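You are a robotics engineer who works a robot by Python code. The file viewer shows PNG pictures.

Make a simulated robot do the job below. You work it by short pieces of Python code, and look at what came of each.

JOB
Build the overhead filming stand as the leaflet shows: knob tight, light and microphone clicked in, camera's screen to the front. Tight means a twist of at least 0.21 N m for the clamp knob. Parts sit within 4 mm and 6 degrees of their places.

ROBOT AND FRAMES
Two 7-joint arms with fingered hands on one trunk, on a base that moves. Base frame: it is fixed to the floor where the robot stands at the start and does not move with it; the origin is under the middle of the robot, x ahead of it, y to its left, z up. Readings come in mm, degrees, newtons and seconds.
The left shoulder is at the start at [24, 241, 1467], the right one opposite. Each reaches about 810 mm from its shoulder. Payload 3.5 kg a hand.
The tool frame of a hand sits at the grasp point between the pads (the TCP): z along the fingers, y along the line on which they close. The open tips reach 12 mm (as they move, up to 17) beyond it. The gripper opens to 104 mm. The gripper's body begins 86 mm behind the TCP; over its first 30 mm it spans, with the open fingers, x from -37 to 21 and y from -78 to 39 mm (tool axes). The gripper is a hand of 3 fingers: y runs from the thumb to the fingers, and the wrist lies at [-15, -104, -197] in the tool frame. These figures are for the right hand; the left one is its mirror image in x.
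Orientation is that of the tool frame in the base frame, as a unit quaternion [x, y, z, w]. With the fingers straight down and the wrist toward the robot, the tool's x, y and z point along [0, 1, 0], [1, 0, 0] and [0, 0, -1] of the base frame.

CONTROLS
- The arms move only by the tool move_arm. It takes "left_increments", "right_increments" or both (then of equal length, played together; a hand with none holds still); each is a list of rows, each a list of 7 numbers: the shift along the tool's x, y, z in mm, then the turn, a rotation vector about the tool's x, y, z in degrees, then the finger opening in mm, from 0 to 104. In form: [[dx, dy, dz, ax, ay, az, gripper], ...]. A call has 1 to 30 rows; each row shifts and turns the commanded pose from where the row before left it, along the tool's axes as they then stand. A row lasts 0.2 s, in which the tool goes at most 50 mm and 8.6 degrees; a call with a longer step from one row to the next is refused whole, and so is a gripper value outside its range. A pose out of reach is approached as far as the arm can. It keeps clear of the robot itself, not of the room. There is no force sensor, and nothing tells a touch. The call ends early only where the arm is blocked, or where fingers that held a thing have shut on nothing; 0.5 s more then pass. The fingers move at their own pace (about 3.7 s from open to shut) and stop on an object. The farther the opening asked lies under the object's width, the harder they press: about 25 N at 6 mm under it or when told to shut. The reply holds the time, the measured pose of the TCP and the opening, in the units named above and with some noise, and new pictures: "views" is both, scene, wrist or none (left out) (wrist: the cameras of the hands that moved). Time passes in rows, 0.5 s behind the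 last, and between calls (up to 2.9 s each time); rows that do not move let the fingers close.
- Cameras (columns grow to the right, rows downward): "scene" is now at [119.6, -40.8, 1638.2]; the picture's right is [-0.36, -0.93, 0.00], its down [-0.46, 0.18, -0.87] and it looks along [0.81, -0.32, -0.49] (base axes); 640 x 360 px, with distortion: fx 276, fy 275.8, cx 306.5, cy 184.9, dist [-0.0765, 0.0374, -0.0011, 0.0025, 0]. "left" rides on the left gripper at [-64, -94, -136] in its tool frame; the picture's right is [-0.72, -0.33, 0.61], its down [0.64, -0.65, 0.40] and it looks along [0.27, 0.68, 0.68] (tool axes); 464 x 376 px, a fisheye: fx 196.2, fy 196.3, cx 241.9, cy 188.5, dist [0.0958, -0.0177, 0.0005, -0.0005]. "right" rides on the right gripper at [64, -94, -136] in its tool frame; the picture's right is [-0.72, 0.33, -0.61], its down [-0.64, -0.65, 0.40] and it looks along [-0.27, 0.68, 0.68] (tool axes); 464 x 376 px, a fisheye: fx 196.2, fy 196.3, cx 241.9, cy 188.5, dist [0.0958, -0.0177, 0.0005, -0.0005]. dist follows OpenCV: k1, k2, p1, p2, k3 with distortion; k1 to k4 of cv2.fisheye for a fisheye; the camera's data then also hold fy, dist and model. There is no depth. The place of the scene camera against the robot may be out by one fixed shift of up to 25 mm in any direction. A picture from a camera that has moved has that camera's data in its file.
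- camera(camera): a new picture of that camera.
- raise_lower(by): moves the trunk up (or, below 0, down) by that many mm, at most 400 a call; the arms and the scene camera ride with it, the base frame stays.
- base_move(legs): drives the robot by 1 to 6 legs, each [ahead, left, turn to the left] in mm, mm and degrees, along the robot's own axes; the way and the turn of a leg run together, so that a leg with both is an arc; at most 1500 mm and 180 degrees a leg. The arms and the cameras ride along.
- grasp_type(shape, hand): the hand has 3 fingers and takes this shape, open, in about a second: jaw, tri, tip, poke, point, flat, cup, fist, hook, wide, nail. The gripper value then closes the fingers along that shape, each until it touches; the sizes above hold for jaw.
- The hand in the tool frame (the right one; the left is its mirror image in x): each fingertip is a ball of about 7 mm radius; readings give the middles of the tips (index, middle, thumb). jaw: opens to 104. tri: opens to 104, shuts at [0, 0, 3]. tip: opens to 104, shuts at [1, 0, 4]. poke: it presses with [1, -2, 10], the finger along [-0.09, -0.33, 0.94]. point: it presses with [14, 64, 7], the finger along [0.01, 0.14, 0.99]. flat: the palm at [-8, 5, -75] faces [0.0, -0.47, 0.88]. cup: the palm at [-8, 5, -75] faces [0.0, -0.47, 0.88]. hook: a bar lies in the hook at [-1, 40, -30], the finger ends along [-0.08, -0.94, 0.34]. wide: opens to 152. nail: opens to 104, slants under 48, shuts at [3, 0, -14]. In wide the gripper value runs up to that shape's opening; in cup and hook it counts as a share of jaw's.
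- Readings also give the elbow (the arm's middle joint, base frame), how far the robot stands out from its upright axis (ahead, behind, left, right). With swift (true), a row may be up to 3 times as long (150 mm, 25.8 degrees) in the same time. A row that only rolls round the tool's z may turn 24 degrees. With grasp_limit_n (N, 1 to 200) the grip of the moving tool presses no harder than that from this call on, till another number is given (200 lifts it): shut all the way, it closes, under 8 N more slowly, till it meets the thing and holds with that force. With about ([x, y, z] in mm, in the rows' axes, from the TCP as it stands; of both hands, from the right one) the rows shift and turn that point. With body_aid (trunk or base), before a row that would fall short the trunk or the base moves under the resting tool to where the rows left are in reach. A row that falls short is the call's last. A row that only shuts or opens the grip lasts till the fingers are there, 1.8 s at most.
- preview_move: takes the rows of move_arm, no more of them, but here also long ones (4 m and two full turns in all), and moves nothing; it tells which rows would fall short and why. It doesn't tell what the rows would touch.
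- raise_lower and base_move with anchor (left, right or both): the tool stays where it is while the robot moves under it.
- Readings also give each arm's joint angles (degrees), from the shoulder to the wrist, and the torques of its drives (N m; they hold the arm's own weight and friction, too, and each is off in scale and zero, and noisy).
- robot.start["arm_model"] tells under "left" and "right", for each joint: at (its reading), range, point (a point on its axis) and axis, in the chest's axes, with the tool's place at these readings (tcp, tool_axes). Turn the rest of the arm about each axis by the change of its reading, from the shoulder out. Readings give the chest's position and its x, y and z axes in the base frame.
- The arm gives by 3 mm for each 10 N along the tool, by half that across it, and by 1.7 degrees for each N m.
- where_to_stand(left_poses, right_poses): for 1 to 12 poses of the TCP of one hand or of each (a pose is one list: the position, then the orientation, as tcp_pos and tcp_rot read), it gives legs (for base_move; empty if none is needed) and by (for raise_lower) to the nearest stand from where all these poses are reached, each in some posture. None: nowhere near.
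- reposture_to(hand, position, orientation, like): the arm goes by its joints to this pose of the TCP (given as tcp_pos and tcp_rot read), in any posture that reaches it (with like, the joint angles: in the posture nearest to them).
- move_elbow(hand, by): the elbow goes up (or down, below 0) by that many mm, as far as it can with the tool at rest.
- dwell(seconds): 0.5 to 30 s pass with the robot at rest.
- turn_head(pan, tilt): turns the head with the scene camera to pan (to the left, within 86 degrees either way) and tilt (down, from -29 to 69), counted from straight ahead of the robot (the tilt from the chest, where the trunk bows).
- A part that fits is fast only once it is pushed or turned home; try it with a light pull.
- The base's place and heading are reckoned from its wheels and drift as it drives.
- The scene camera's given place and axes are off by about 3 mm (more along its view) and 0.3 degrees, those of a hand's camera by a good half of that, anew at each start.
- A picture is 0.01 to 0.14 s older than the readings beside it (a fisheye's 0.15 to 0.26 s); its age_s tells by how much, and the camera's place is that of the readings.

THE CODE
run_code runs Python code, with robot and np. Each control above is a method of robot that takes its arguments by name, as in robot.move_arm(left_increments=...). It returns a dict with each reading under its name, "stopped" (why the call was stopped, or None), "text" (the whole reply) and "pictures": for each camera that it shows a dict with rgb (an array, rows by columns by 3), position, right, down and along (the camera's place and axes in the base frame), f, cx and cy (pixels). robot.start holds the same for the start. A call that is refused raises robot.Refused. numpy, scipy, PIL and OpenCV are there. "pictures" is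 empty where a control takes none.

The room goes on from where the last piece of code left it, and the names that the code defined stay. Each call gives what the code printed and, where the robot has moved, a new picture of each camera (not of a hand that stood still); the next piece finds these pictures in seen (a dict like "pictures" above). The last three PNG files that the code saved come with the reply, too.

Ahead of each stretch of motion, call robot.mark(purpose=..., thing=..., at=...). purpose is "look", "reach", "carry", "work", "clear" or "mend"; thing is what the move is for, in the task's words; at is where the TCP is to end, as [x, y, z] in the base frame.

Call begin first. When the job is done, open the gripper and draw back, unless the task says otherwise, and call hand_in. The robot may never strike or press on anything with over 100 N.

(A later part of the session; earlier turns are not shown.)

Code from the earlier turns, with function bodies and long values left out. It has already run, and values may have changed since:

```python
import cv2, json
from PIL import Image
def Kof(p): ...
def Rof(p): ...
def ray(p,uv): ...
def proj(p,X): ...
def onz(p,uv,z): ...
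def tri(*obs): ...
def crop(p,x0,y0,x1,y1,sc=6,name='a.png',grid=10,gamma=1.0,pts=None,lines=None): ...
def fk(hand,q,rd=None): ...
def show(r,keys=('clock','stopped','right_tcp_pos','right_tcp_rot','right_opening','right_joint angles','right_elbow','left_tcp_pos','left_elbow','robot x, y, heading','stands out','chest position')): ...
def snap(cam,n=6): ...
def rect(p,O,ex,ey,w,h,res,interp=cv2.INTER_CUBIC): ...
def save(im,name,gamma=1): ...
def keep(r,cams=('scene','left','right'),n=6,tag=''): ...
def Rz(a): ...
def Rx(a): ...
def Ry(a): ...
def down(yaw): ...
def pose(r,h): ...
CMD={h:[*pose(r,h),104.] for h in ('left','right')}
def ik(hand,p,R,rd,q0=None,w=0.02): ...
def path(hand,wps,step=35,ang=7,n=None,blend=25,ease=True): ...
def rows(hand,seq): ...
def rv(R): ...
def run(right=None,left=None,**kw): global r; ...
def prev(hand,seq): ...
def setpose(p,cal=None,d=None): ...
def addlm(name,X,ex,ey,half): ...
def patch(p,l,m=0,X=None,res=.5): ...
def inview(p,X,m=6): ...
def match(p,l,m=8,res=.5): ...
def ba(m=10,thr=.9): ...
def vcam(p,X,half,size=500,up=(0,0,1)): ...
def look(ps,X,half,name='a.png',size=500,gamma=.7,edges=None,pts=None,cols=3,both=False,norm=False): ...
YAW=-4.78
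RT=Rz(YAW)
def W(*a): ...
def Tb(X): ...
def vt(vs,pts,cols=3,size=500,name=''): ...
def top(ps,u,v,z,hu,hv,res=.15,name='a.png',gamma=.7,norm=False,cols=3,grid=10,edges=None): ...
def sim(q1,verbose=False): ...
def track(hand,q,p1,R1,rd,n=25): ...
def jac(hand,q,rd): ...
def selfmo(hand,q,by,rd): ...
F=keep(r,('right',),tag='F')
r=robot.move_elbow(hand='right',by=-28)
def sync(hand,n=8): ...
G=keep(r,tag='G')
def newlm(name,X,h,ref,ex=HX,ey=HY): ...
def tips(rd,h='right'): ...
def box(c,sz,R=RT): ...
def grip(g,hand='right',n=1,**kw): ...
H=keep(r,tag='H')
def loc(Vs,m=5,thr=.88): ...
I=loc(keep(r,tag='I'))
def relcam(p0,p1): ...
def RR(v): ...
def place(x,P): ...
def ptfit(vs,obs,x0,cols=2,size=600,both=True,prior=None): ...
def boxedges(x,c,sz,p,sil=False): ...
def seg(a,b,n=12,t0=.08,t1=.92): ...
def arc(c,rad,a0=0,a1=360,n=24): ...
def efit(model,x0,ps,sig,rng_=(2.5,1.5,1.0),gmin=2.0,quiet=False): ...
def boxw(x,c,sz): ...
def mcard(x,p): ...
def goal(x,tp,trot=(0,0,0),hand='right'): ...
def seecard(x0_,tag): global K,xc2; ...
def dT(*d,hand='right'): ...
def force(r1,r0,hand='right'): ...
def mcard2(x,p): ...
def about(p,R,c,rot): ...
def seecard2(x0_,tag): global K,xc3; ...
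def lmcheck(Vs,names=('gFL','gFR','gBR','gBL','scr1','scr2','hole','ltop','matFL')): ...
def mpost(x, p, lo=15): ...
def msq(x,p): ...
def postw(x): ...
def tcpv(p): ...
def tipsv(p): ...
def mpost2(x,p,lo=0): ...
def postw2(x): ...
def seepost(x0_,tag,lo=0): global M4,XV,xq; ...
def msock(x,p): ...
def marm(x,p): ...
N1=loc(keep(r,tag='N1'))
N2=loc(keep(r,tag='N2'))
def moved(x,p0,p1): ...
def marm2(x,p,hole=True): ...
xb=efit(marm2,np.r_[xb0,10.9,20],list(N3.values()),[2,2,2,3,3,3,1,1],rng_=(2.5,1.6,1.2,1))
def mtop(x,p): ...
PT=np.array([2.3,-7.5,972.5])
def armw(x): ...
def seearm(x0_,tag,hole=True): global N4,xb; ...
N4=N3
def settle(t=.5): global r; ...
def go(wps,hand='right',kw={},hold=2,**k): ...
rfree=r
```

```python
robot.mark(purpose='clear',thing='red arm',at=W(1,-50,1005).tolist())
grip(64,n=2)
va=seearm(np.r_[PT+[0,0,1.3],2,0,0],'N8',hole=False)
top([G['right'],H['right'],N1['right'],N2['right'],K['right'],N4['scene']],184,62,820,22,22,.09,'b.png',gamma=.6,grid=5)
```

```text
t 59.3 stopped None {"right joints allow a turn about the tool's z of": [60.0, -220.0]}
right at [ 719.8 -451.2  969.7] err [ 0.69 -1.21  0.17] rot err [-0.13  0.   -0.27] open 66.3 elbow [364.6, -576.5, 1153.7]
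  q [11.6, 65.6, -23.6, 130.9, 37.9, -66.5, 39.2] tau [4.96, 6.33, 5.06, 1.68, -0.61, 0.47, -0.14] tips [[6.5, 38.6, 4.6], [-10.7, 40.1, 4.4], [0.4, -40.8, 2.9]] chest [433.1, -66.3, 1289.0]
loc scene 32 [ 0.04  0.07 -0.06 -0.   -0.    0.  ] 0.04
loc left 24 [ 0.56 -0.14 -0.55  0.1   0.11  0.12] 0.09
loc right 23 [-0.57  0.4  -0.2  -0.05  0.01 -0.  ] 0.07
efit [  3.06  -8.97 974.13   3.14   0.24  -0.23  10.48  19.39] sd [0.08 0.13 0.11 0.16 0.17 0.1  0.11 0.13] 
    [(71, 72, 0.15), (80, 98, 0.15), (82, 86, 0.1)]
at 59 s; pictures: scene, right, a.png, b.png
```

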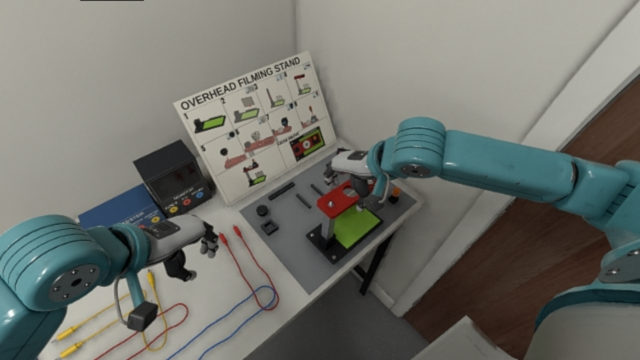

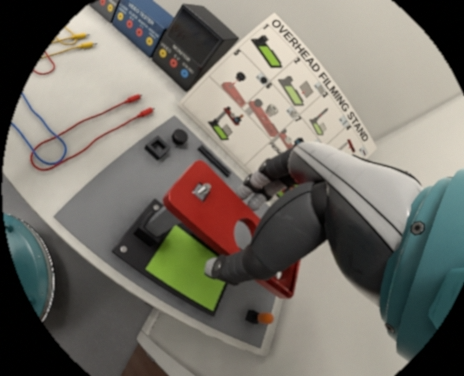

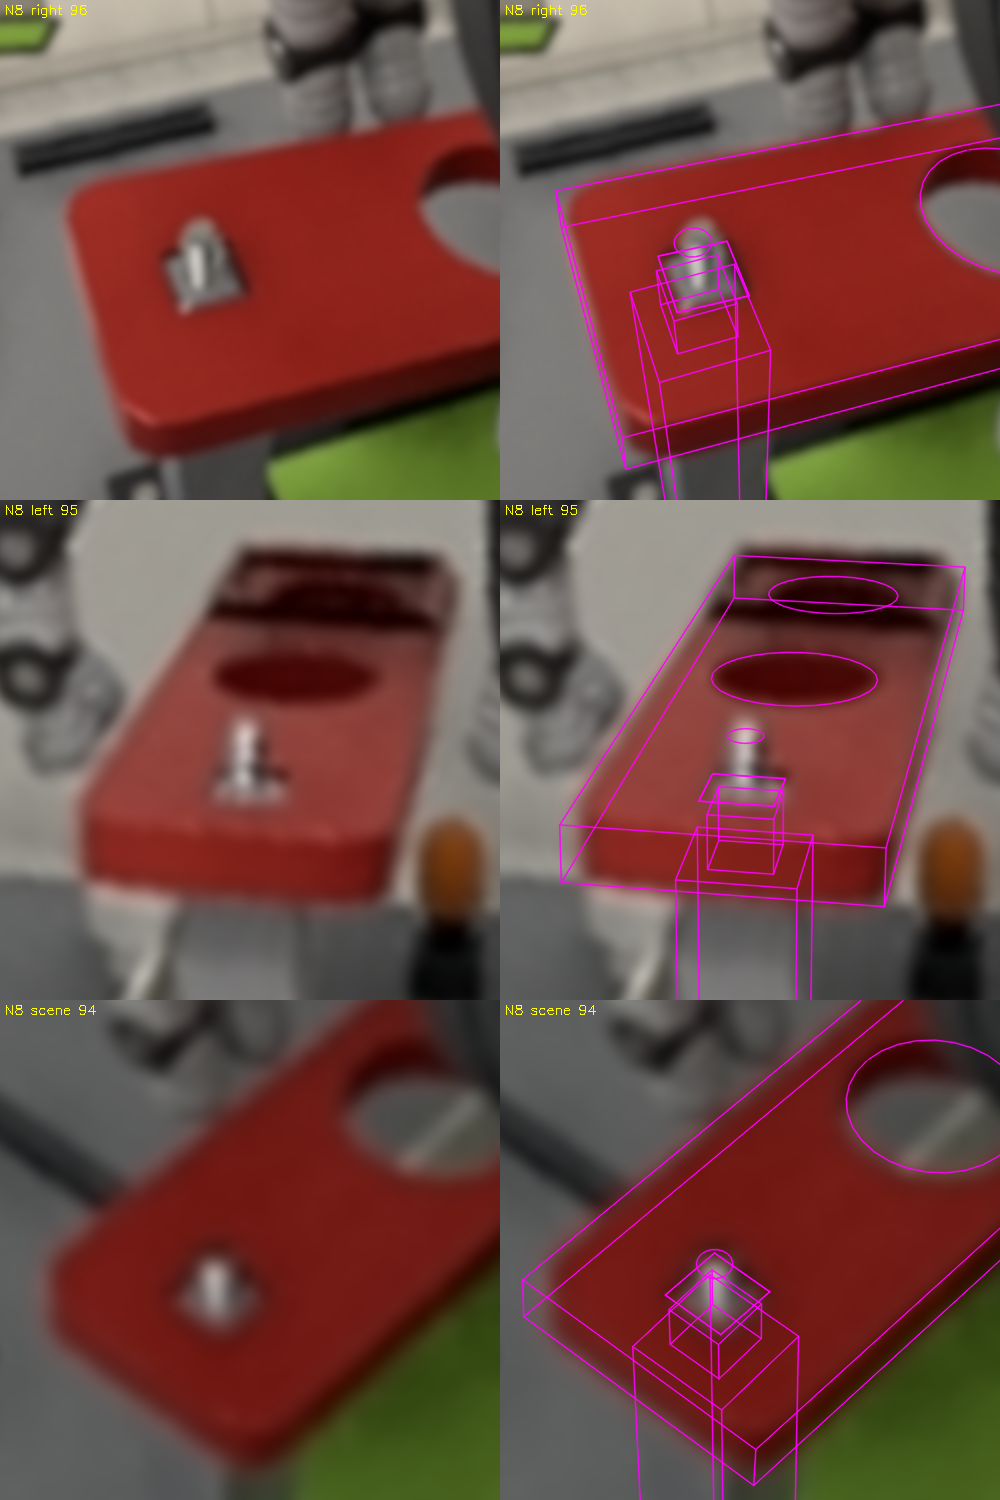

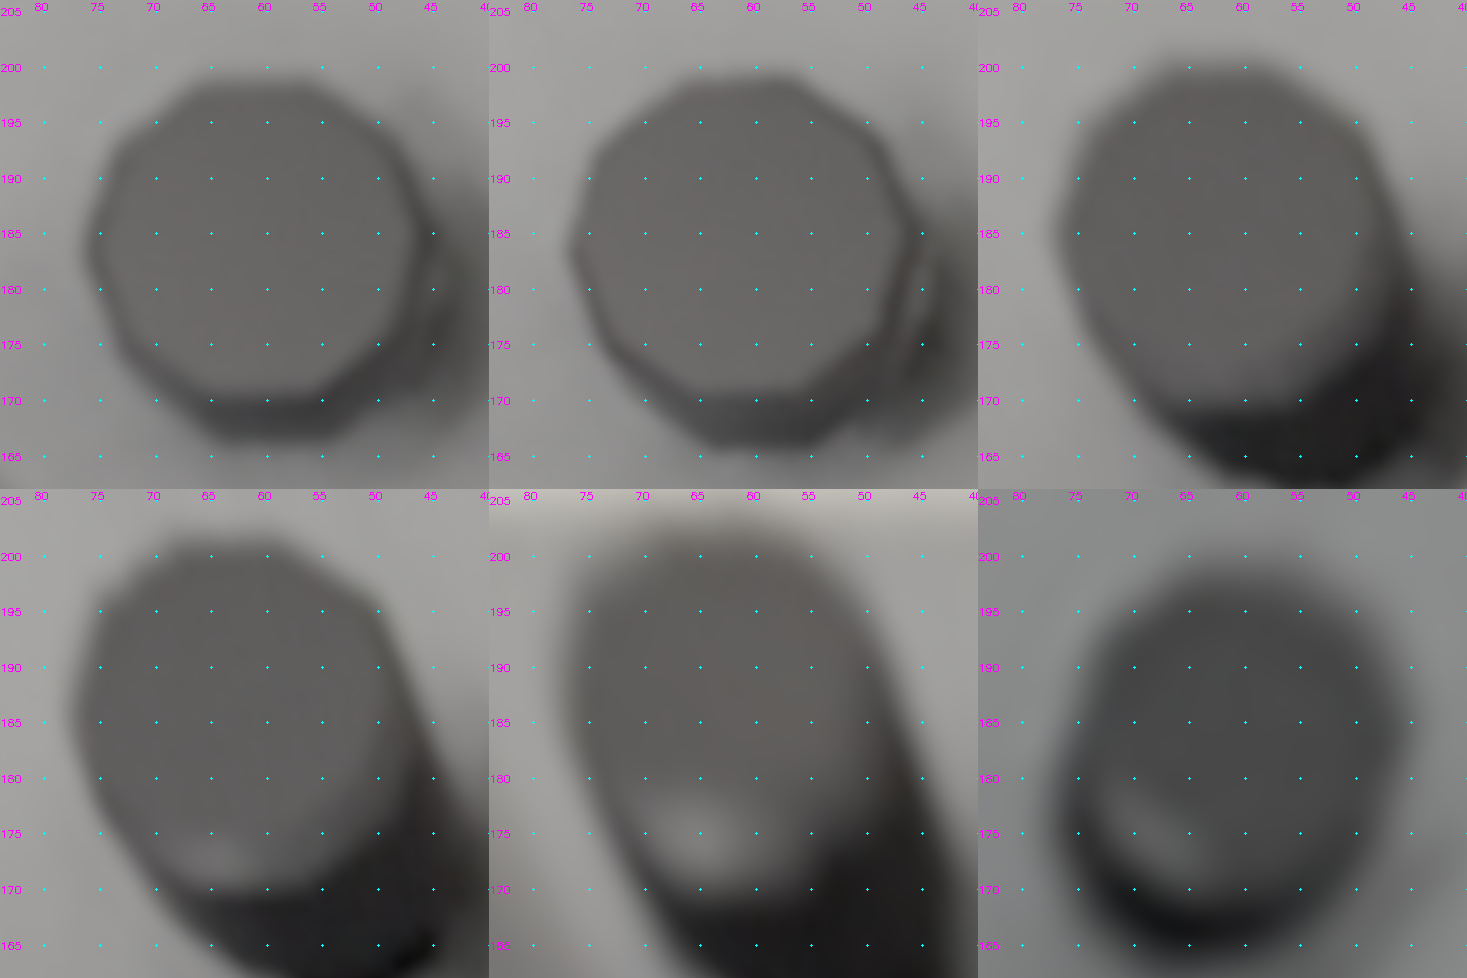

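```python
from scipy.spatial import ConvexHull
def ring(rad,z,n=24,c=(0,0),ph=0):
    t=np.radians(ph+np.arange(n)*360/n);return np.c_[c[0]+rad*np.cos(t),c[1]+rad*np.sin(t),np.full(n,z)]
def cyl(rad,z0,z1,n=24,**k): return np.vstack([ring(rad,z0,n,**k),ring(rad,z1,n,**k)])
def cub(c,sz): return np.array(c)+np.array([[a,b,d] for a in(-.5,.5) for b in(-.5,.5) for d in(-.5,.5)])*sz
def fingerballs(pr):
    t,R=tcpv(pr);T=np.array(pr['rd']['right_fingertips']);o=[]
    for k in(0,1):
        for d,rad in(([0,0,0],7),([0,5,-6],7.5),([0,10,-12],8),([0,12,-24],9),([0,14,-36],10)):o.append((t+R@(T[k]+d),rad))
    b=np.array([0,-30,-75]);k1=T[2]+[0,-8,-16];k2=np.array([0,min(T[2][1]-16,-38),-45])
    for c,rad in((T[2],8),(T[2]+[0,-4,-8],9),(k1,10),(.6*k1+.4*k2,10),(.3*k1+.7*k2,11),(k2,13),((k2+b)/2,15),(b,17)):o.append((t+R@c,rad))
    return o
def silmodel(solids,x0,balls=None,extra=None,ds=1.2):
    cache={}
    def m(x,p):
        if p['id'] not in cache:
            v=vcam(p,W(x0[:3]),30,4);S0=solids(x0);Hs=[ConvexHull(proj(v,place(x0,a))) for a in S0];I_=[]
            for k,(a,h) in enumerate(zip(S0,Hs)):
                for i,j in h.simplices:
                    L_=np.linalg.norm(proj(p,place(x0,a[i]))-proj(p,place(x0,a[j])));n=max(int(round(L_/ds)),1)
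                    for t in (np.arange(n)+.5)/n:
                        X=place(x0,a[i]*(1-t)+a[j]*t);u=proj(v,X)
                        if not inview(p,X,4) or any(kk!=k and (hh.equations@np.r_[u,1]).max()<.04 for kk,hh in enumerate(Hs)):continue
                        d=X-p['position'];dist=np.linalg.norm(d);d/=dist
                        if balls and any(np.linalg.norm(np.cross(c-p['position'],d))<rad+.5 and (c-p['position'])@d<dist+4 for c,rad in balls):continue
                        I_.append((k,i,j,t))
            cache[p['id']]=I_
        S_=solids(x);A=np.array([S_[k][i] for k,i,j,t in cache[p['id']]]);B_=np.array([S_[k][j] for k,i,j,t in cache[p['id']]]);t=np.array([c[3] for c in cache[p['id']]])[:,None]
        M=np.c_[A*(1-t)+B_*t,(B_-A)/np.linalg.norm(B_-A,axis=1)[:,None]]
        return M if extra is None else np.vstack([M,extra(x,p)])
    return m
def showfit(m,x,ps,X,half,name='a.png',size=500,gamma=.6,cols=3,edges=None,both=False):
    ims=[];vs=[]
    for p in ps:
        v=vcam(p,X,half,size);vs.append(v);c=(255*np.clip(v['rgb']/255,0,1)**gamma).astype(np.uint8).copy()
        cv2.putText(c,'%s %s %s'%(p.get('tag'),p.get('cam'),p.get('id')),(4,14),0,.45,(255,255,0),1)
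        if both: ims.append(c.copy())
        for q in proj(v,place(x,m(x,p)[:,:3])):cv2.circle(c,(int(round(q[0])),int(round(q[1]))),2,(0,255,255),-1)
        for E in (edges or []):cv2.polylines(c,[np.round(proj(v,np.array(E))*16).astype(np.int32)],False,(255,0,255),1,cv2.LINE_AA,4)
        ims.append(c)
    cols=min(cols,len(ims))
    while len(ims)%cols: ims.append(np.zeros_like(ims[0]))
    Image.fromarray(np.vstack([np.hstack(ims[i:i+cols]) for i in range(0,len(ims),cols)])).save(name);return vs
# knob: origin at hub's foot; R head, z0 head, z top, r hub
def sknob(x): return [np.vstack([cyl(x[6],x[7],x[8]-1,10,ph=18),ring(x[6]-1,x[8],10,ph=18)]),cyl(x[9],0,x[7]+1)]
KV=[G['right'],H['right'],N1['right'],N2['right'],K['right'],N4['scene'],N4['left'],F['right'],I['right']]
xk0=np.array([183.7,60.7,801.5,0,0,2,15.3,8.5,21,9.5])
mk=silmodel(sknob,xk0);xk0=efit(mk,xk0,KV,[1,1,1,.01,.01,3,1,2,2,1.5],rng_=(1.8,1.3,1))
showfit(mk,xk0,KV,W(184,61,812),24)
for dz in (0,50):
  rd2=dict(r);rd2['chest position']=np.array(r['chest position'])+[-dz*.17,0,dz]
  q,e,el=track('right',r['right_joint angles'],W(3,-7,1000),down(-5),rd2,10);print('dz',dz)
  for y in (30,65,100,135,170,135,100,65,30,-5,-45,-60,-80,-5,100):
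    q,e,el=track('right',q,W(3,-7,1000),down(y),rd2,8);print(y,q,Tb(el),round(e,1))
```

```text
efit [182.68  60.49 804.13  -0.     0.     2.53  15.6    8.35  20.15  10.6 ] sd [0.06 0.04 0.34 0.01 0.01 0.45 0.03 0.38 0.35 0.28] 
    [(79, 83, 0.15), (92, 97, 0.24), (70, 76, 0.23), (79, 84, 0.13), (56, 56, 0.2), (27, 27, 0.17), (36, 37, 0.2), (42, 43, 0.29), (52, 52, 0.16)]
dz 0
30 [ 22.37  66.25 -26.48 126.04  68.67 -61.    -1.21] [-319.52 -210.71 1169.16] 0.0
65 [ 32.88  59.31 -30.08 111.04  92.18 -75.3  -46.59] [-281.09 -198.29 1153.82] 0.0
100 [ 45.37  49.25 -37.34  96.75  98.59 -97.89 -77.77] [-221.99 -173.23 1144.84] 0.0
135 [  58.3    42.66  -52.15   87.59   99.76 -113.   -105.19] [-170.66 -152.35 1163.25] 0.0
170 [  78.22   40.19  -83.16   87.01  103.95 -113.   -133.78] [-131.13 -144.22 1222.92] 0.0
135 [  75.03   48.08  -78.63   87.59  112.23  -99.65 -109.17] [-164.51 -171.6  1220.34] 0.0
100 [ 71.08  59.33 -75.85  96.75 114.67 -79.45 -83.25] [-216.37 -202.71 1224.57] 0.0
65 [ 68.14  70.77 -76.54 111.03 105.84 -55.86 -49.96] [-271.35 -223.93 1238.62] 0.0
30 [ 65.83  77.29 -78.21 126.03  71.76 -44.03   6.43] [-303.6  -230.9  1248.35] 0.0
-5 [ 60.95  73.35 -75.56 136.65  38.69 -64.46  62.16] [-289.37 -226.24 1231.77] 0.0
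-45 [  59.62   57.29  -73.7   136.77   31.67 -102.91  100.82] [-223.51 -195.04 1188.88] 0.0
-60 [  64.21   51.64  -77.74  133.21   36.05 -113.    116.18] [-194.12 -180.1  1188.69] 0.0
-80 [  84.26   45.37  -98.38  126.3    54.81 -113.    144.99] [-146.99 -163.59 1243.89] 0.0
-5 [  93.15   72.79 -111.02  136.65   37.49  -58.34   71.03] [-273.42 -228.22 1275.41] 0.0
100 [  90.99   59.45 -102.8    96.75  125.08  -70.03  -88.85] [-206.17 -204.8  1271.67] 0.0
dz 50
30 [ 21.7   63.39 -33.32 120.26  63.83 -54.76  -3.89] [-324.74 -203.56 1202.64] 0.0
65 [ 32.25  57.44 -36.52 105.33  89.95 -69.3  -51.89] [-286.5  -192.4  1192.67] 0.0
100 [ 44.42  47.74 -43.02  90.67  96.04 -92.37 -84.12] [-228.32 -167.1  1185.53] 0.0
135 [  54.11   39.01  -51.96   80.98   92.89 -110.63 -111.63] [-177.27 -137.72 1191.48] 0.0
170 [  69.38   36.34  -77.52   80.24   94.71 -113.   -138.32] [-138.5  -128.12 1234.8 ] 0.0
135 [  64.84   43.45  -70.57   80.97  103.42 -100.83 -113.09] [-170.01 -154.7  1229.88] 0.0
100 [ 58.38  54.11 -65.47  90.66 106.93 -80.95 -86.44] [-220.73 -187.71 1231.75] 0.0
65 [ 52.02  65.35 -64.28 105.33  99.68 -56.2  -53.13] [-274.49 -213.12 1246.81] 0.0
30 [ 46.21  71.72 -64.22 120.26  65.47 -42.77   3.63] [-306.64 -222.66 1257.58] 0.0
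-5 [ 37.82  66.97 -58.52 130.46  30.66 -63.43  57.07] [-303.53 -212.75 1229.03] 0.0
-45 [  36.7    50.57  -56.64  130.44   17.38 -101.31   89.76] [-259.34 -169.47 1169.14] 0.0
-60 [  39.06   44.68  -57.83  126.98   16.92 -113.    101.16] [-236.91 -150.09 1156.62] 0.0
-80 [  69.89   43.76  -91.08  120.21   42.81 -113.    139.76] [-165.48 -155.6  1239.71] 0.0
-5 [  79.24   69.21 -105.67  130.46   28.39  -55.31   73.61] [-268.86 -223.07 1296.03] 0.0
100 [  82.57   55.87 -100.29   90.67  122.58  -67.35  -92.94] [-201.88 -195.86 1294.13] 0.0
at 59 s; pictures: a.png
```

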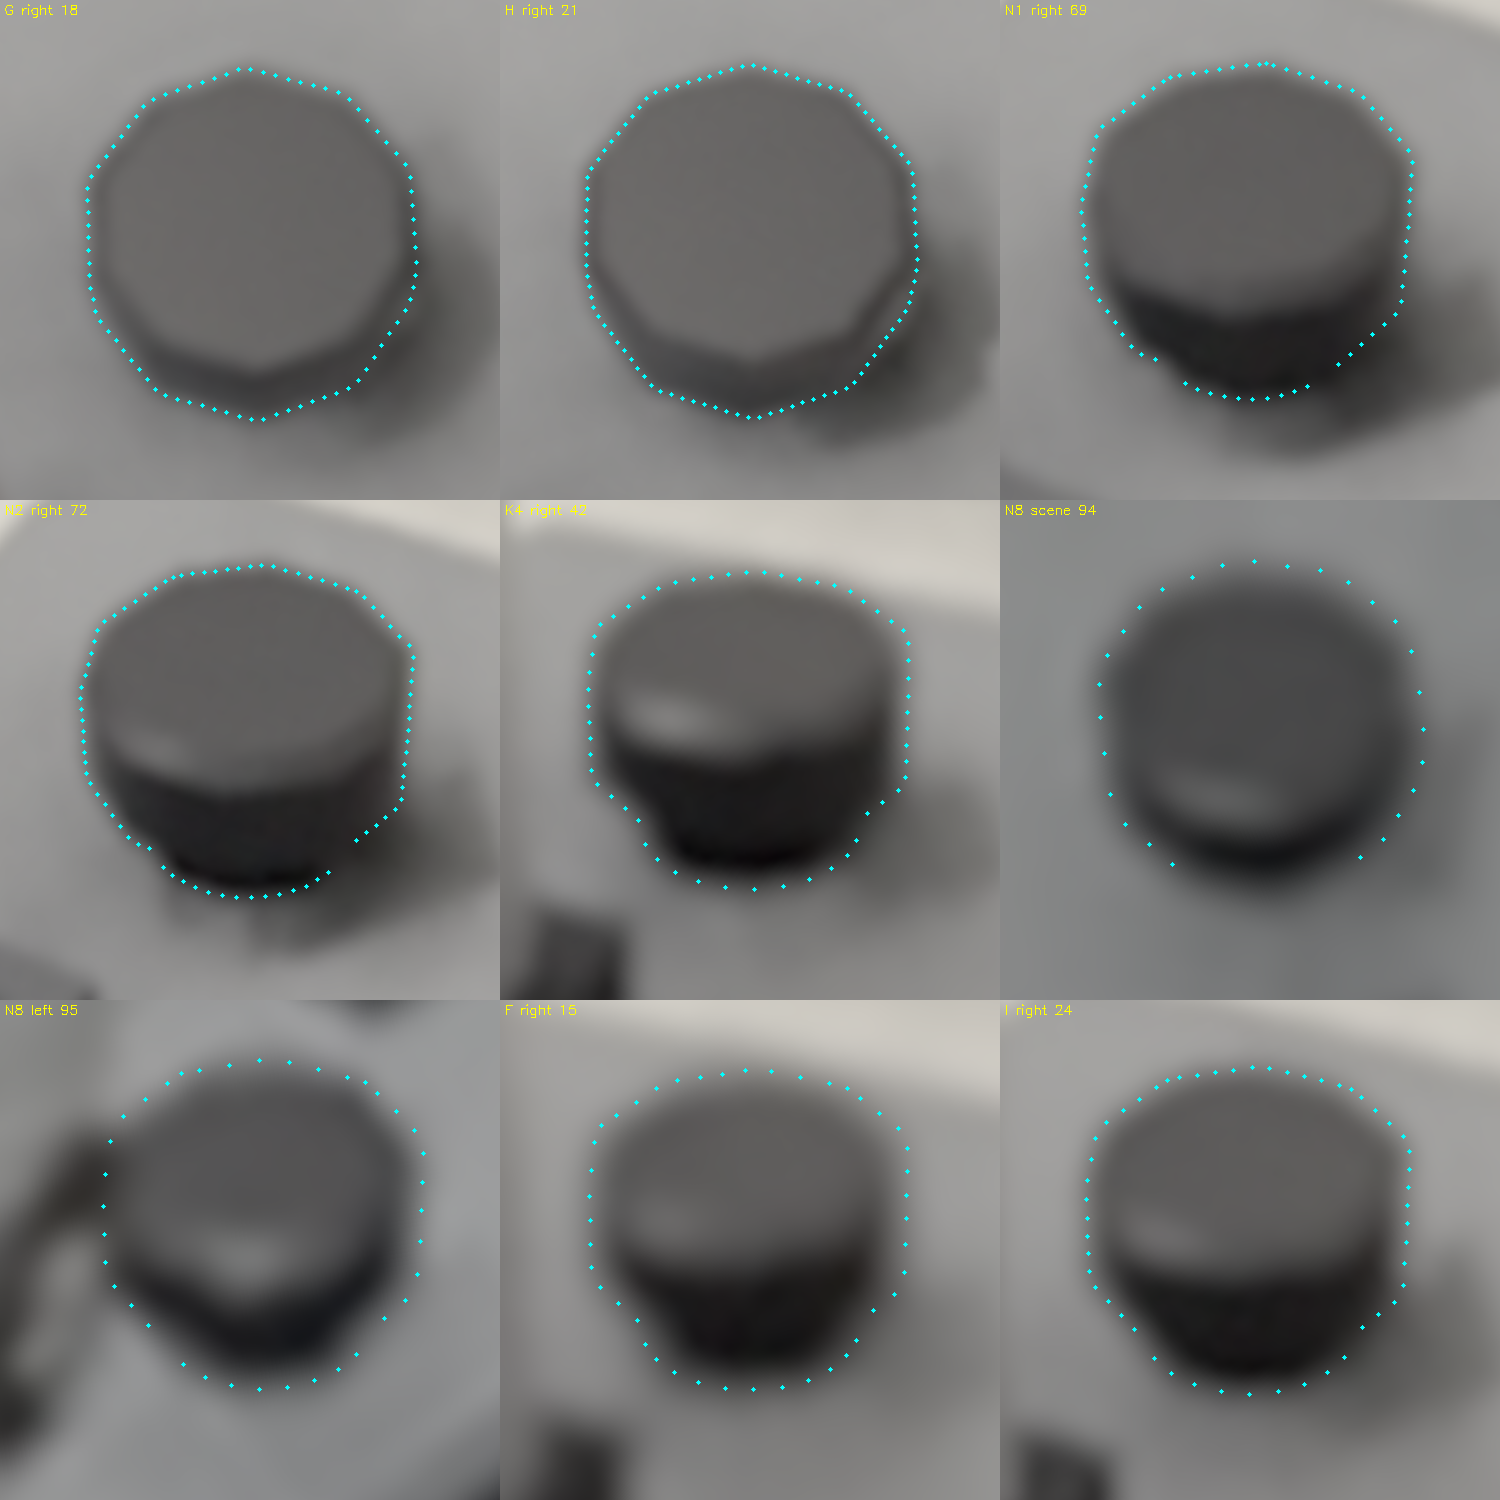

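```python
def segd(P,a,b):
    t=np.clip((P-a)@(b-a)/((b-a)@(b-a)+1e-9),0,1);return np.linalg.norm(P-a-t[:,None]*(b-a),axis=1).min()
STAND=[[u,v,975] for u in(-24,2,29) for v in range(-150,13,18)]+[[2,-8,987]]+[[u,v,z] for u in(-8,12) for v in(-17,3) for z in range(860,970,20)]+[[47,v,875] for v in range(-147,-60,10)]
def clear(wps,**k):
    sq=path('right',wps,**k);q=r['right_joint angles'];O_=W(np.array(STAND,float))
    lt,lR=pose(r,'left');LH=lt+np.array([[0,22,10],[0,-22,10],[-24,45,-40],[28,45,-40],[-24,35,-90],[-64,-94,-136],[0,-20,-150]])@lR.T
    for i,(p,R,g) in enumerate(sq):
        q,e,el=track('right',q,p,R,r,2);pts=fk('right',q,r)[2];cam=p+R@[67,-103,-145]
        caps=[(pts[3],pts[5],40),(pts[5],pts[5],50),(pts[5],p+R@[-5,-10,-90],40),(cam,cam,18),(p+R@[-2,g/2+7,3],p+R@[-2,g/2+17,-40],12),(p+R@[0,-g/2-7,3],p+R@[0,-g/2-17,-40],9)]
        ds=[segd(O_,a,b)-rad for a,b,rad in caps];dl=min(segd(LH,a,b)-rad for a,b,rad in caps);dw=min(min(Tb(a)[1],Tb(b)[1])-rad for a,b,rad in caps)+345
        if i%2==0 or i==len(sq)-1:print(i,Tb(p).round(),q.round(),'e%.1f'%e,'stand',np.round(ds),'left %.0f wall %.0f'%(dl,dw))
yk=YAW+2.5-36;Rk=down(yk);KC=W(182.7,60.5,821.5)+Rk@[1.8,.3,0]
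wk=[(dT(0,0,38),None,64),(W(120,30,1000),None,40),(KC+[0,0,90],Rk,40),(KC+[0,0,25],None,40)]
wk[1]=(wk[1][0],down(YAW-22),40)
clear(wk+[(KC,None,40)],step=32)
```

```text
0 [  1. -51. 984.] [ 13.  67. -23. 132.  40. -68.  39.] e0.0 stand [182. 172.  59. 154.   3.   9.] left 225 wall 96
2 [  31.  -30. 1006.] [ 25.  56. -27. 131.  37. -82.  43.] e0.0 stand [190. 180.  73. 165.  28.  17.] left 188 wall 117
4 [  80.    3. 1003.] [ 35.  42. -35. 123.  26. -93.  49.] e0.0 stand [161. 166.  85. 172.  68.  26.] left 123 wall 163
6 [126.  33. 990.] [ 41.  30. -41. 111.  17. -96.  55.] e0.0 stand [129. 162.  97. 186. 110.  70.] left 79 wall 208
8 [159.  50. 945.] [ 42.  23. -45.  98.  10. -91.  60.] e0.0 stand [ 95. 136.  98. 182. 146. 104.] left 65 wall 244
10 [183.  62. 895.] [ 42.  16. -47.  84.   4. -84.  65.] e0.0 stand [ 67. 112. 100. 186. 178. 138.] left 49 wall 275
12 [184.  62. 836.] [ 40.  14. -49.  74.   1. -74.  68.] e0.0 stand [ 38.  76.  81. 176. 185. 153.] left 56 wall 288
13 [184.  62. 821.] [ 39.  13. -50.  71.   0. -72.  69.] e0.0 stand [ 32.  70.  77. 176. 186. 153.] left 57 wall 292
at 59 s; pictures: none, as the robot has not moved
```

```python
robot.mark(purpose='reach',thing='clamp knob',at=KC.tolist())
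go(wk,step=32,hold=1)
O1=loc(keep(r,tag='O1'));print(Tb(tcpv(O1['right'])[0]),Tb(KC),Tb(tipsv(O1['right'])))
def knobw(x): return [place(x,np.vstack([a,a[:1]])) for a in (ring(15.4,10,10,ph=18),ring(15.4,21,10,ph=18),ring(9.8,0))]
xk=np.array([182.7,60.5,802.5,0,0,2.5])
look([O1['right'],O1['left'],O1['scene']],W(183,61,828),45,'a.png',gamma=.8,edges=knobw(xk),pts=tipsv(O1['right']),size=600);
```

```text
t 62.4 stopped None {"right joints allow a turn about the tool's z of": [60.0, -110.0]}
right at [ 911.5 -353.4  843.9] err [ 0.74 -0.19 -2.6 ] rot err [0.   0.26 0.33] open 39.1 elbow [562.3, -404.0, 1058.1]
  q [40.0, 14.1, -48.3, 75.2, 1.3, -75.9, 66.5] tau [9.33, 0.08, 3.23, 3.07, -0.91, 0.4, -0.18] tips [[6.4, 27.0, 3.8], [-11.2, 27.1, 3.7], [0.5, -28.2, 3.4]] chest [433.0, -66.3, 1289.0]
  T [184.7   61.71 843.9 ] cmd [183.94  61.84 846.5 ] errT [ 0.76 -0.13 -2.6 ]
loc scene 31 [ 0.02  0.1  -0.13 -0.   -0.    0.  ] 0.04
loc left 13 [ 0.45 -0.1  -0.48  0.09  0.13  0.11] 0.12
loc right 17 [-1.04 -0.1  -1.17 -0.14  0.02  0.13] 0.22
[184.02  63.24 843.96] [183.94  61.84 821.5 ] [[210.08  53.75 840.03]
 [200.49  38.99 840.17]
 [160.72  79.16 840.69]]
at 62 s; pictures: scene, right, a.png
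```

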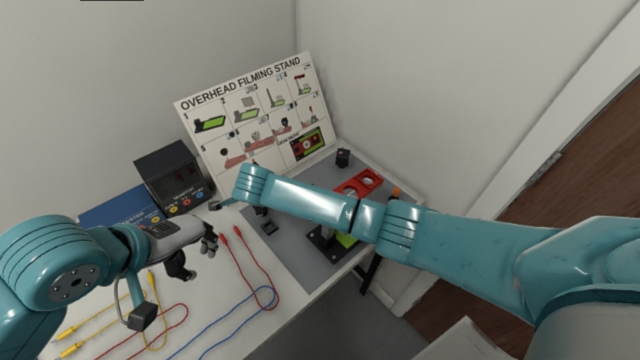

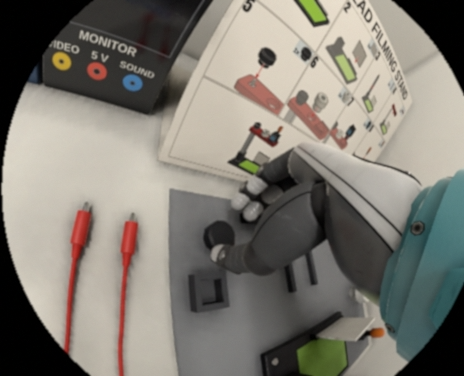

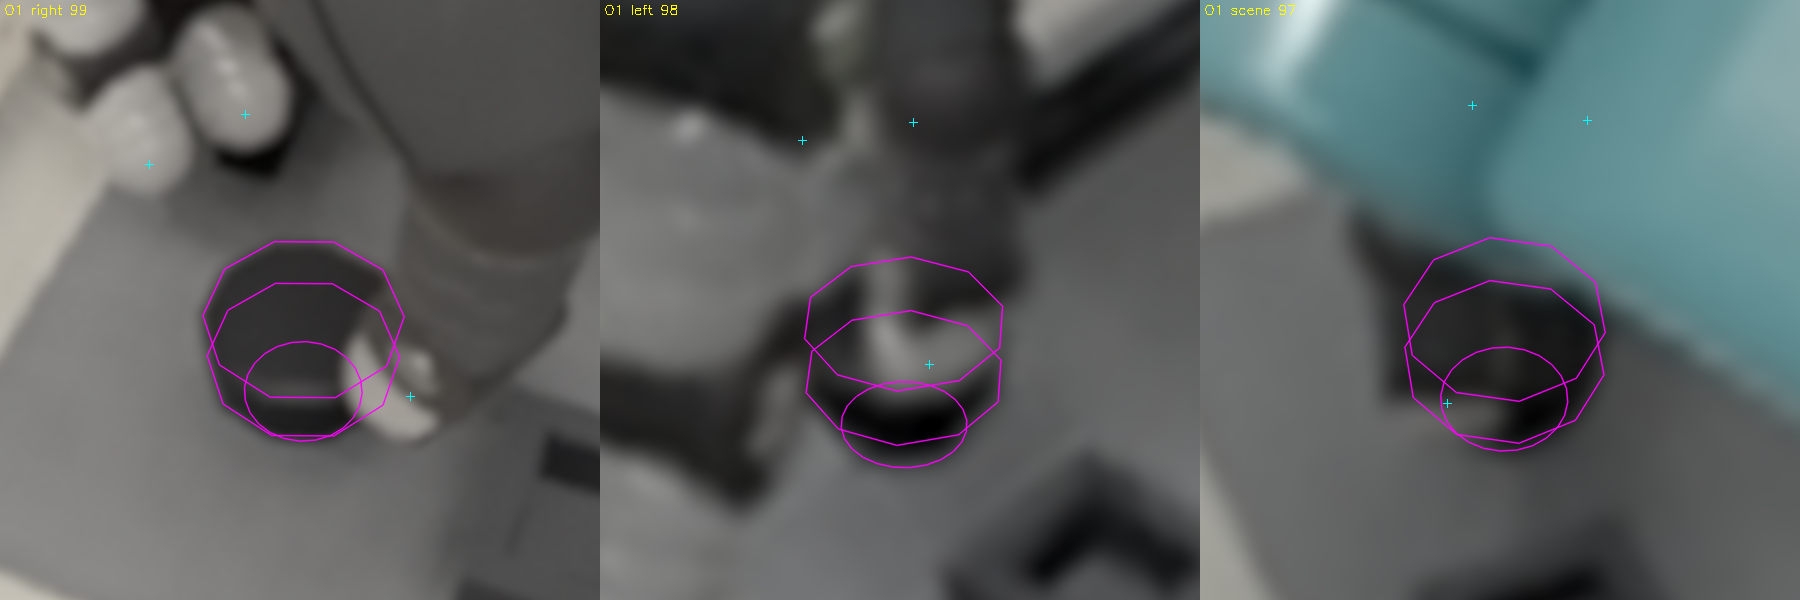

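```python
sq=path('right',[(dT(0,-1,-23.8)+Rk@[0,-1.8,0],None,40)],step=12);sq+=[(sq[-1][0],sq[-1][1],18)]*2
run(right=sq)
O2=loc(keep(r,tag='O2'));print(Tb(tcpv(O2['right'])[0]),Tb(tipsv(O2['right'])))
look([O2['right'],O2['left'],O2['scene']],W(183,61,818),35,'a.png',gamma=.7,edges=knobw(xk),pts=tipsv(O2['right']),size=600);
```

```text
t 65.0 stopped None {"right joints allow a turn about the tool's z of": [50.0, -100.0]}
right at [ 908.6 -351.8  821.5] err [-0.66  1.29 -1.2 ] rot err [0.   0.26 0.33] open 25.6 elbow [558.0, -399.3, 1049.1]
  q [38.7, 13.4, -48.7, 71.8, -0.2, -72.2, 67.7] tau [9.78, -0.06, 2.65, 2.53, -0.85, 0.29, -0.2] tips [[5.5, 19.2, 3.7], [-11.5, 20.1, 3.2], [-0.1, -18.2, 2.0]] chest [433.1, -66.3, 1289.0]
loc scene 31 [ 0.03  0.12 -0.16 -0.   -0.01  0.  ] 0.04
loc left 15 [ 0.49 -0.15 -0.56  0.1   0.12  0.11] 0.09
loc right 18 [-1.93  0.99  0.   -0.16  0.12  0.16] 0.2
[180.56  64.16 819.94] [[199.6   58.17 816.16]
 [190.99  43.49 816.71]
 [165.31  74.1  818.01]]
at 65 s; pictures: scene, right, a.png
```

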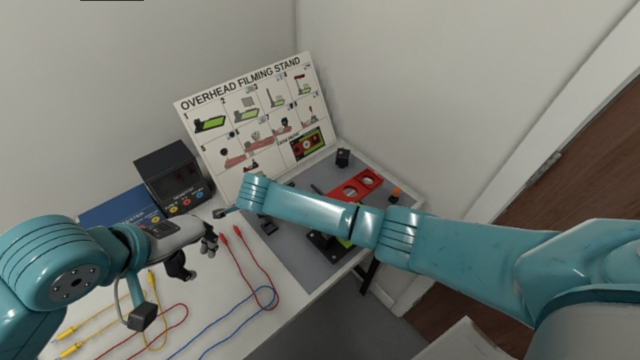

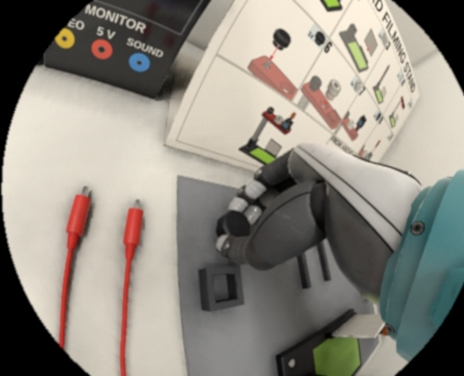

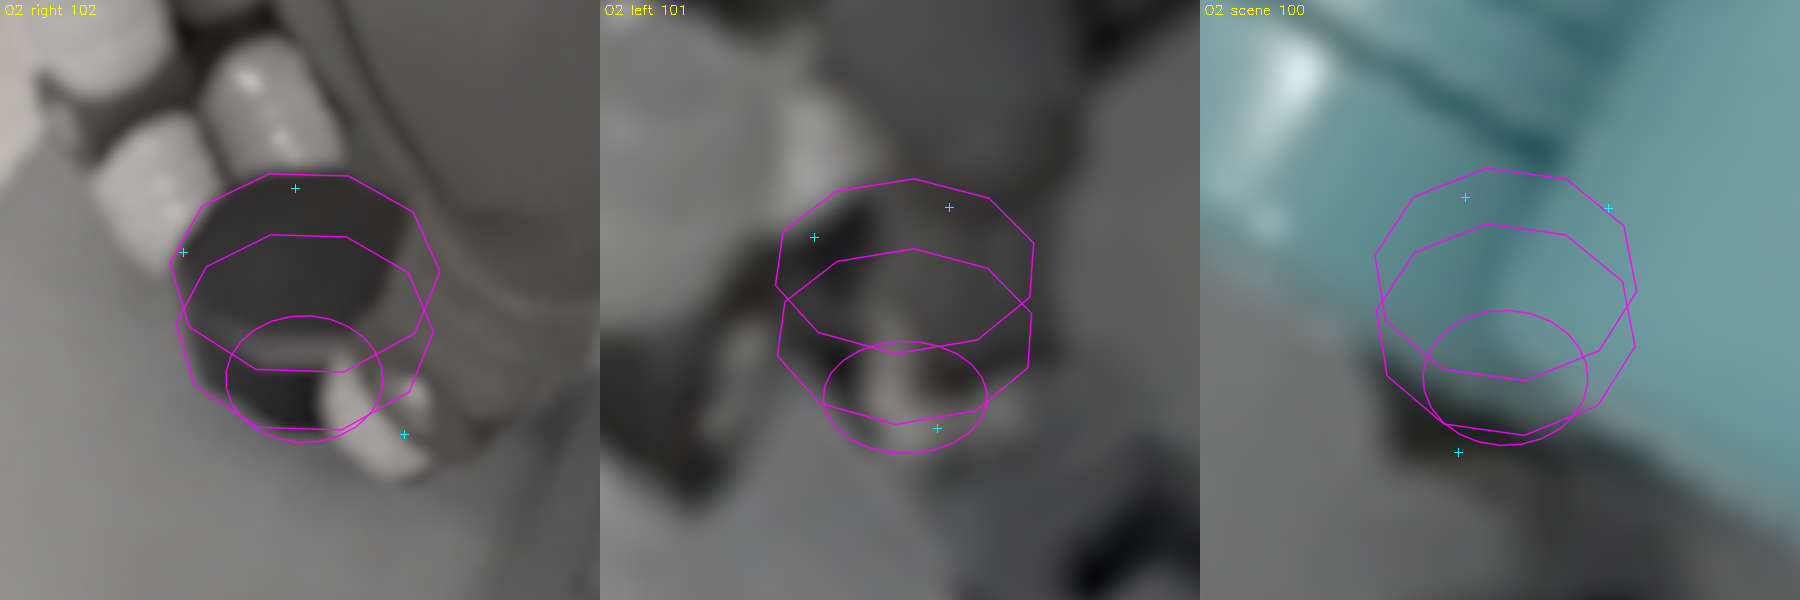

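```python
robot.mark(purpose='carry',thing='clamp knob',at=W(3,-9,1000).tolist())
go([(dT(0,0,45),None,18),(W(130,35,960),down(YAW-10),18),(W(70,10,1015),down(YAW+20),18)],step=30,ang=7.5,hold=2)
O3=loc(keep(r,tag='O3'));xk1=moved(xk,O2['right'],O3['right']);print(xk1)
va=look([O3['right'],O3['left'],O3['scene']],W(xk1[:3])+[0,0,12],30,'a.png',gamma=.7,edges=knobw(xk1),pts=tipsv(O3['right']),both=True,cols=2);
```

```text
t 67.8 stopped None {"right joints allow a turn about the tool's z of": [140.0, -190.0]}
right at [ 791.5 -395.9 1014.1] err [-1.39 -0.53 -0.9 ] rot err [0.07 0.09 0.05] open 23.2 elbow [453.8, -560.9, 1140.4]
  q [38.5, 53.8, -36.6, 119.7, 54.6, -71.7, 17.7] tau [7.69, 4.46, 5.33, 1.58, -0.34, 0.52, -0.13] tips [[7.1, 19.0, 3.6], [-10.5, 20.1, 3.4], [0.1, -18.1, 1.9]] chest [433.0, -66.3, 1289.1]
  T [  68.66    9.35 1014.1 ] cmd [  70.   10. 1015.] errT [-1.34 -0.65 -0.9 ]
loc scene 26 [ 0.    0.07 -0.11 -0.01 -0.    0.  ] 0.04
loc left 24 [ 0.5  -0.12 -0.55  0.1   0.13  0.11] 0.08
loc right 15 [ 0.46  0.45 -1.26 -0.1   0.01  0.02] 0.17
[ 71.28   9.04 994.79   0.07   0.05  55.97]
at 68 s; pictures: scene, right, a.png
```

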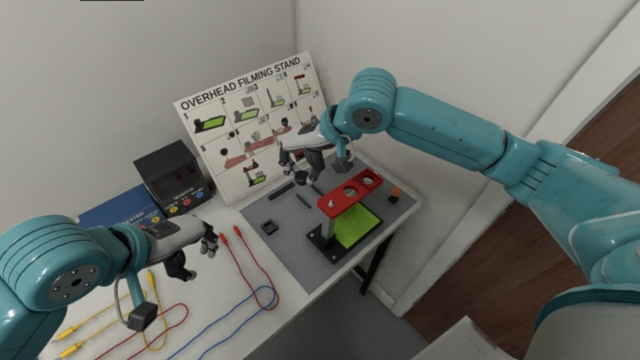

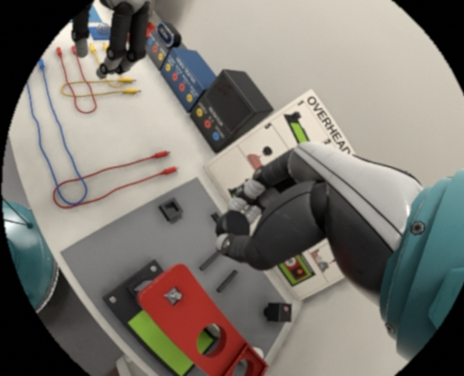

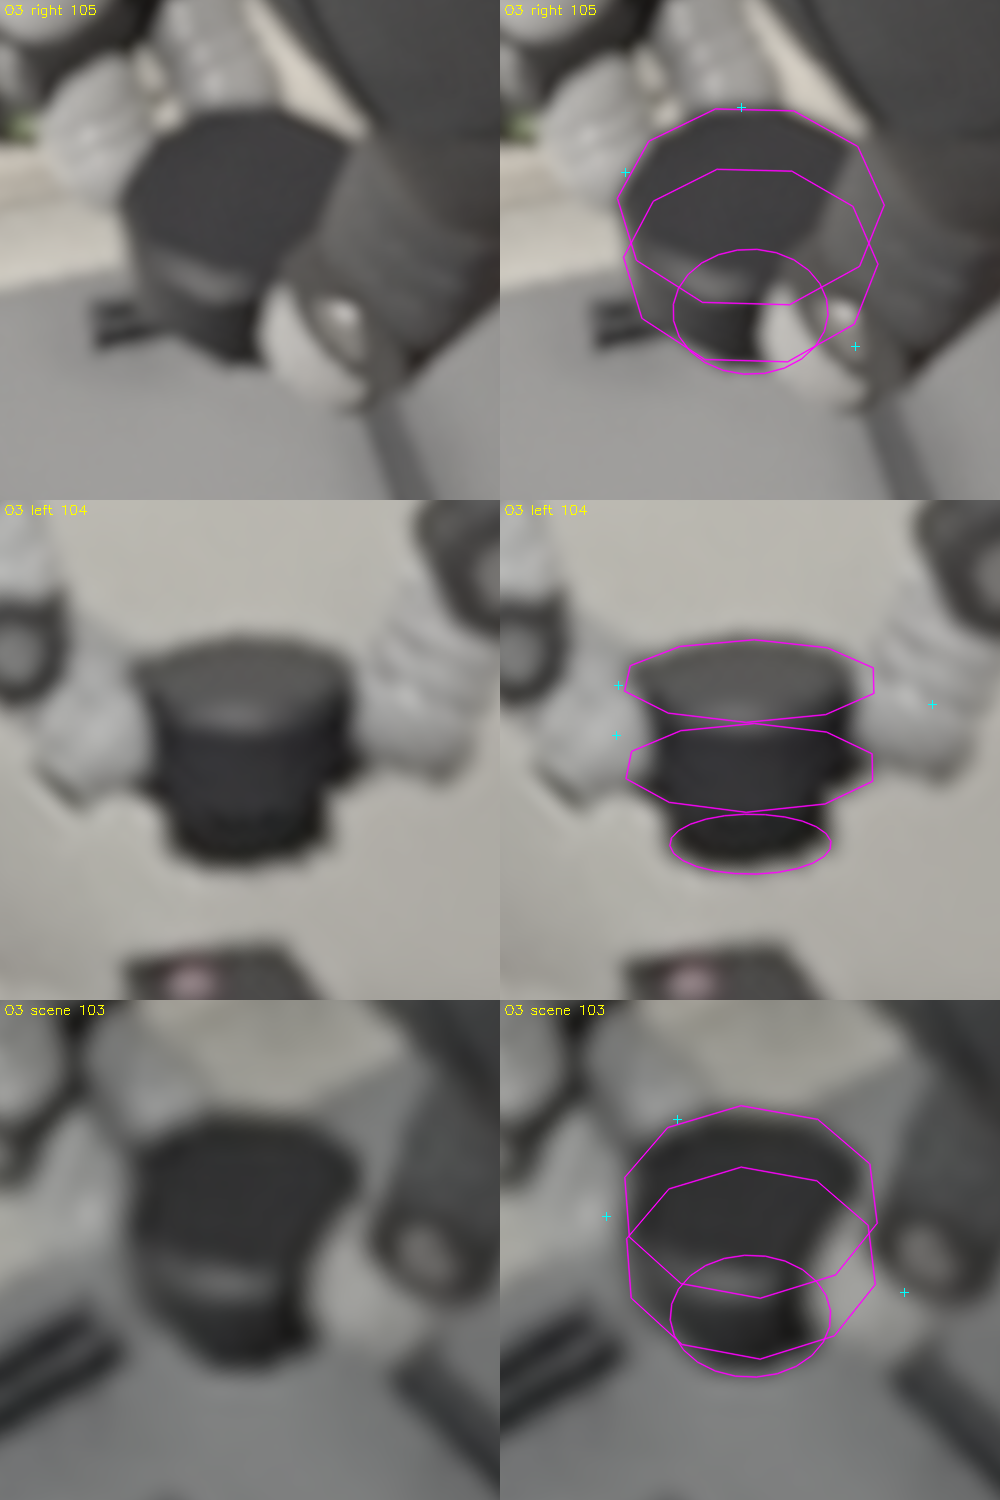

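```python
KD=np.array([15.4,10,21.8,9.8])
def fitknob(x0_,Vs,extra_occ=None,sig=(2,2,2,5,5,6,.2,.5,.4,.5),name='a.png',edges=None,head=False):
    x=np.r_[x0_[:6],KD];bl=fingerballs(Vs['right'])+(extra_occ or [])
    for it in range(2):
        m=silmodel(sknob,x,bl);x=efit(m,x,list(Vs.values()),sig,rng_=(2,1.3,1) if it==0 else (1,1),quiet=it==0)
    showfit(m,x,[Vs[c] for c in('right','left','scene') if c in Vs],W(x[:3])+[0,0,8],30,name,edges=edges,both=True,cols=2)
    print('axis',RR(x[3:6])[:,2]*57.3);return x
xk2=fitknob(xk1,O3)
xb=efit(lambda x,p:marm2(x,p,False),xb,list(O3.values()),[2,2,2,3,3,3,.2,.2],rng_=(1.6,1.2,1))
STUD=np.array([xb[0],xb[1],986.5])
def studw(c): return [W(np.array(c)+ring(2.9,z)[list(range(24))+[0]]) for z in(-.6,-12)]
look([O3['right'],O3['left'],O3['scene'],N4['right']],W(STUD)-[0,0,5],14,'b.png',gamma=.8,edges=studw(STUD),cols=4,size=400,both=True);
```

```text
efit [ 72.01   8.34 995.14  -1.     3.88  57.62  14.92   8.87  21.49  10.19] sd [0.2  0.21 0.22 1.03 0.82 1.29 0.09 0.32 0.24 0.18] 
    [(27, 27, 0.1), (38, 38, 0.14), (47, 53, 0.12)]
axis [ 2.8   2.63 57.17]
efit [  2.46  -8.85 974.36   3.07   0.34  -0.11  10.46  19.47] sd [0.08 0.18 0.13 0.16 0.31 0.11 0.14 0.16] 
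    [(72, 72, 0.2), (86, 98, 0.11), (63, 86, 0.4)]
at 68 s; pictures: a.png, b.png
```

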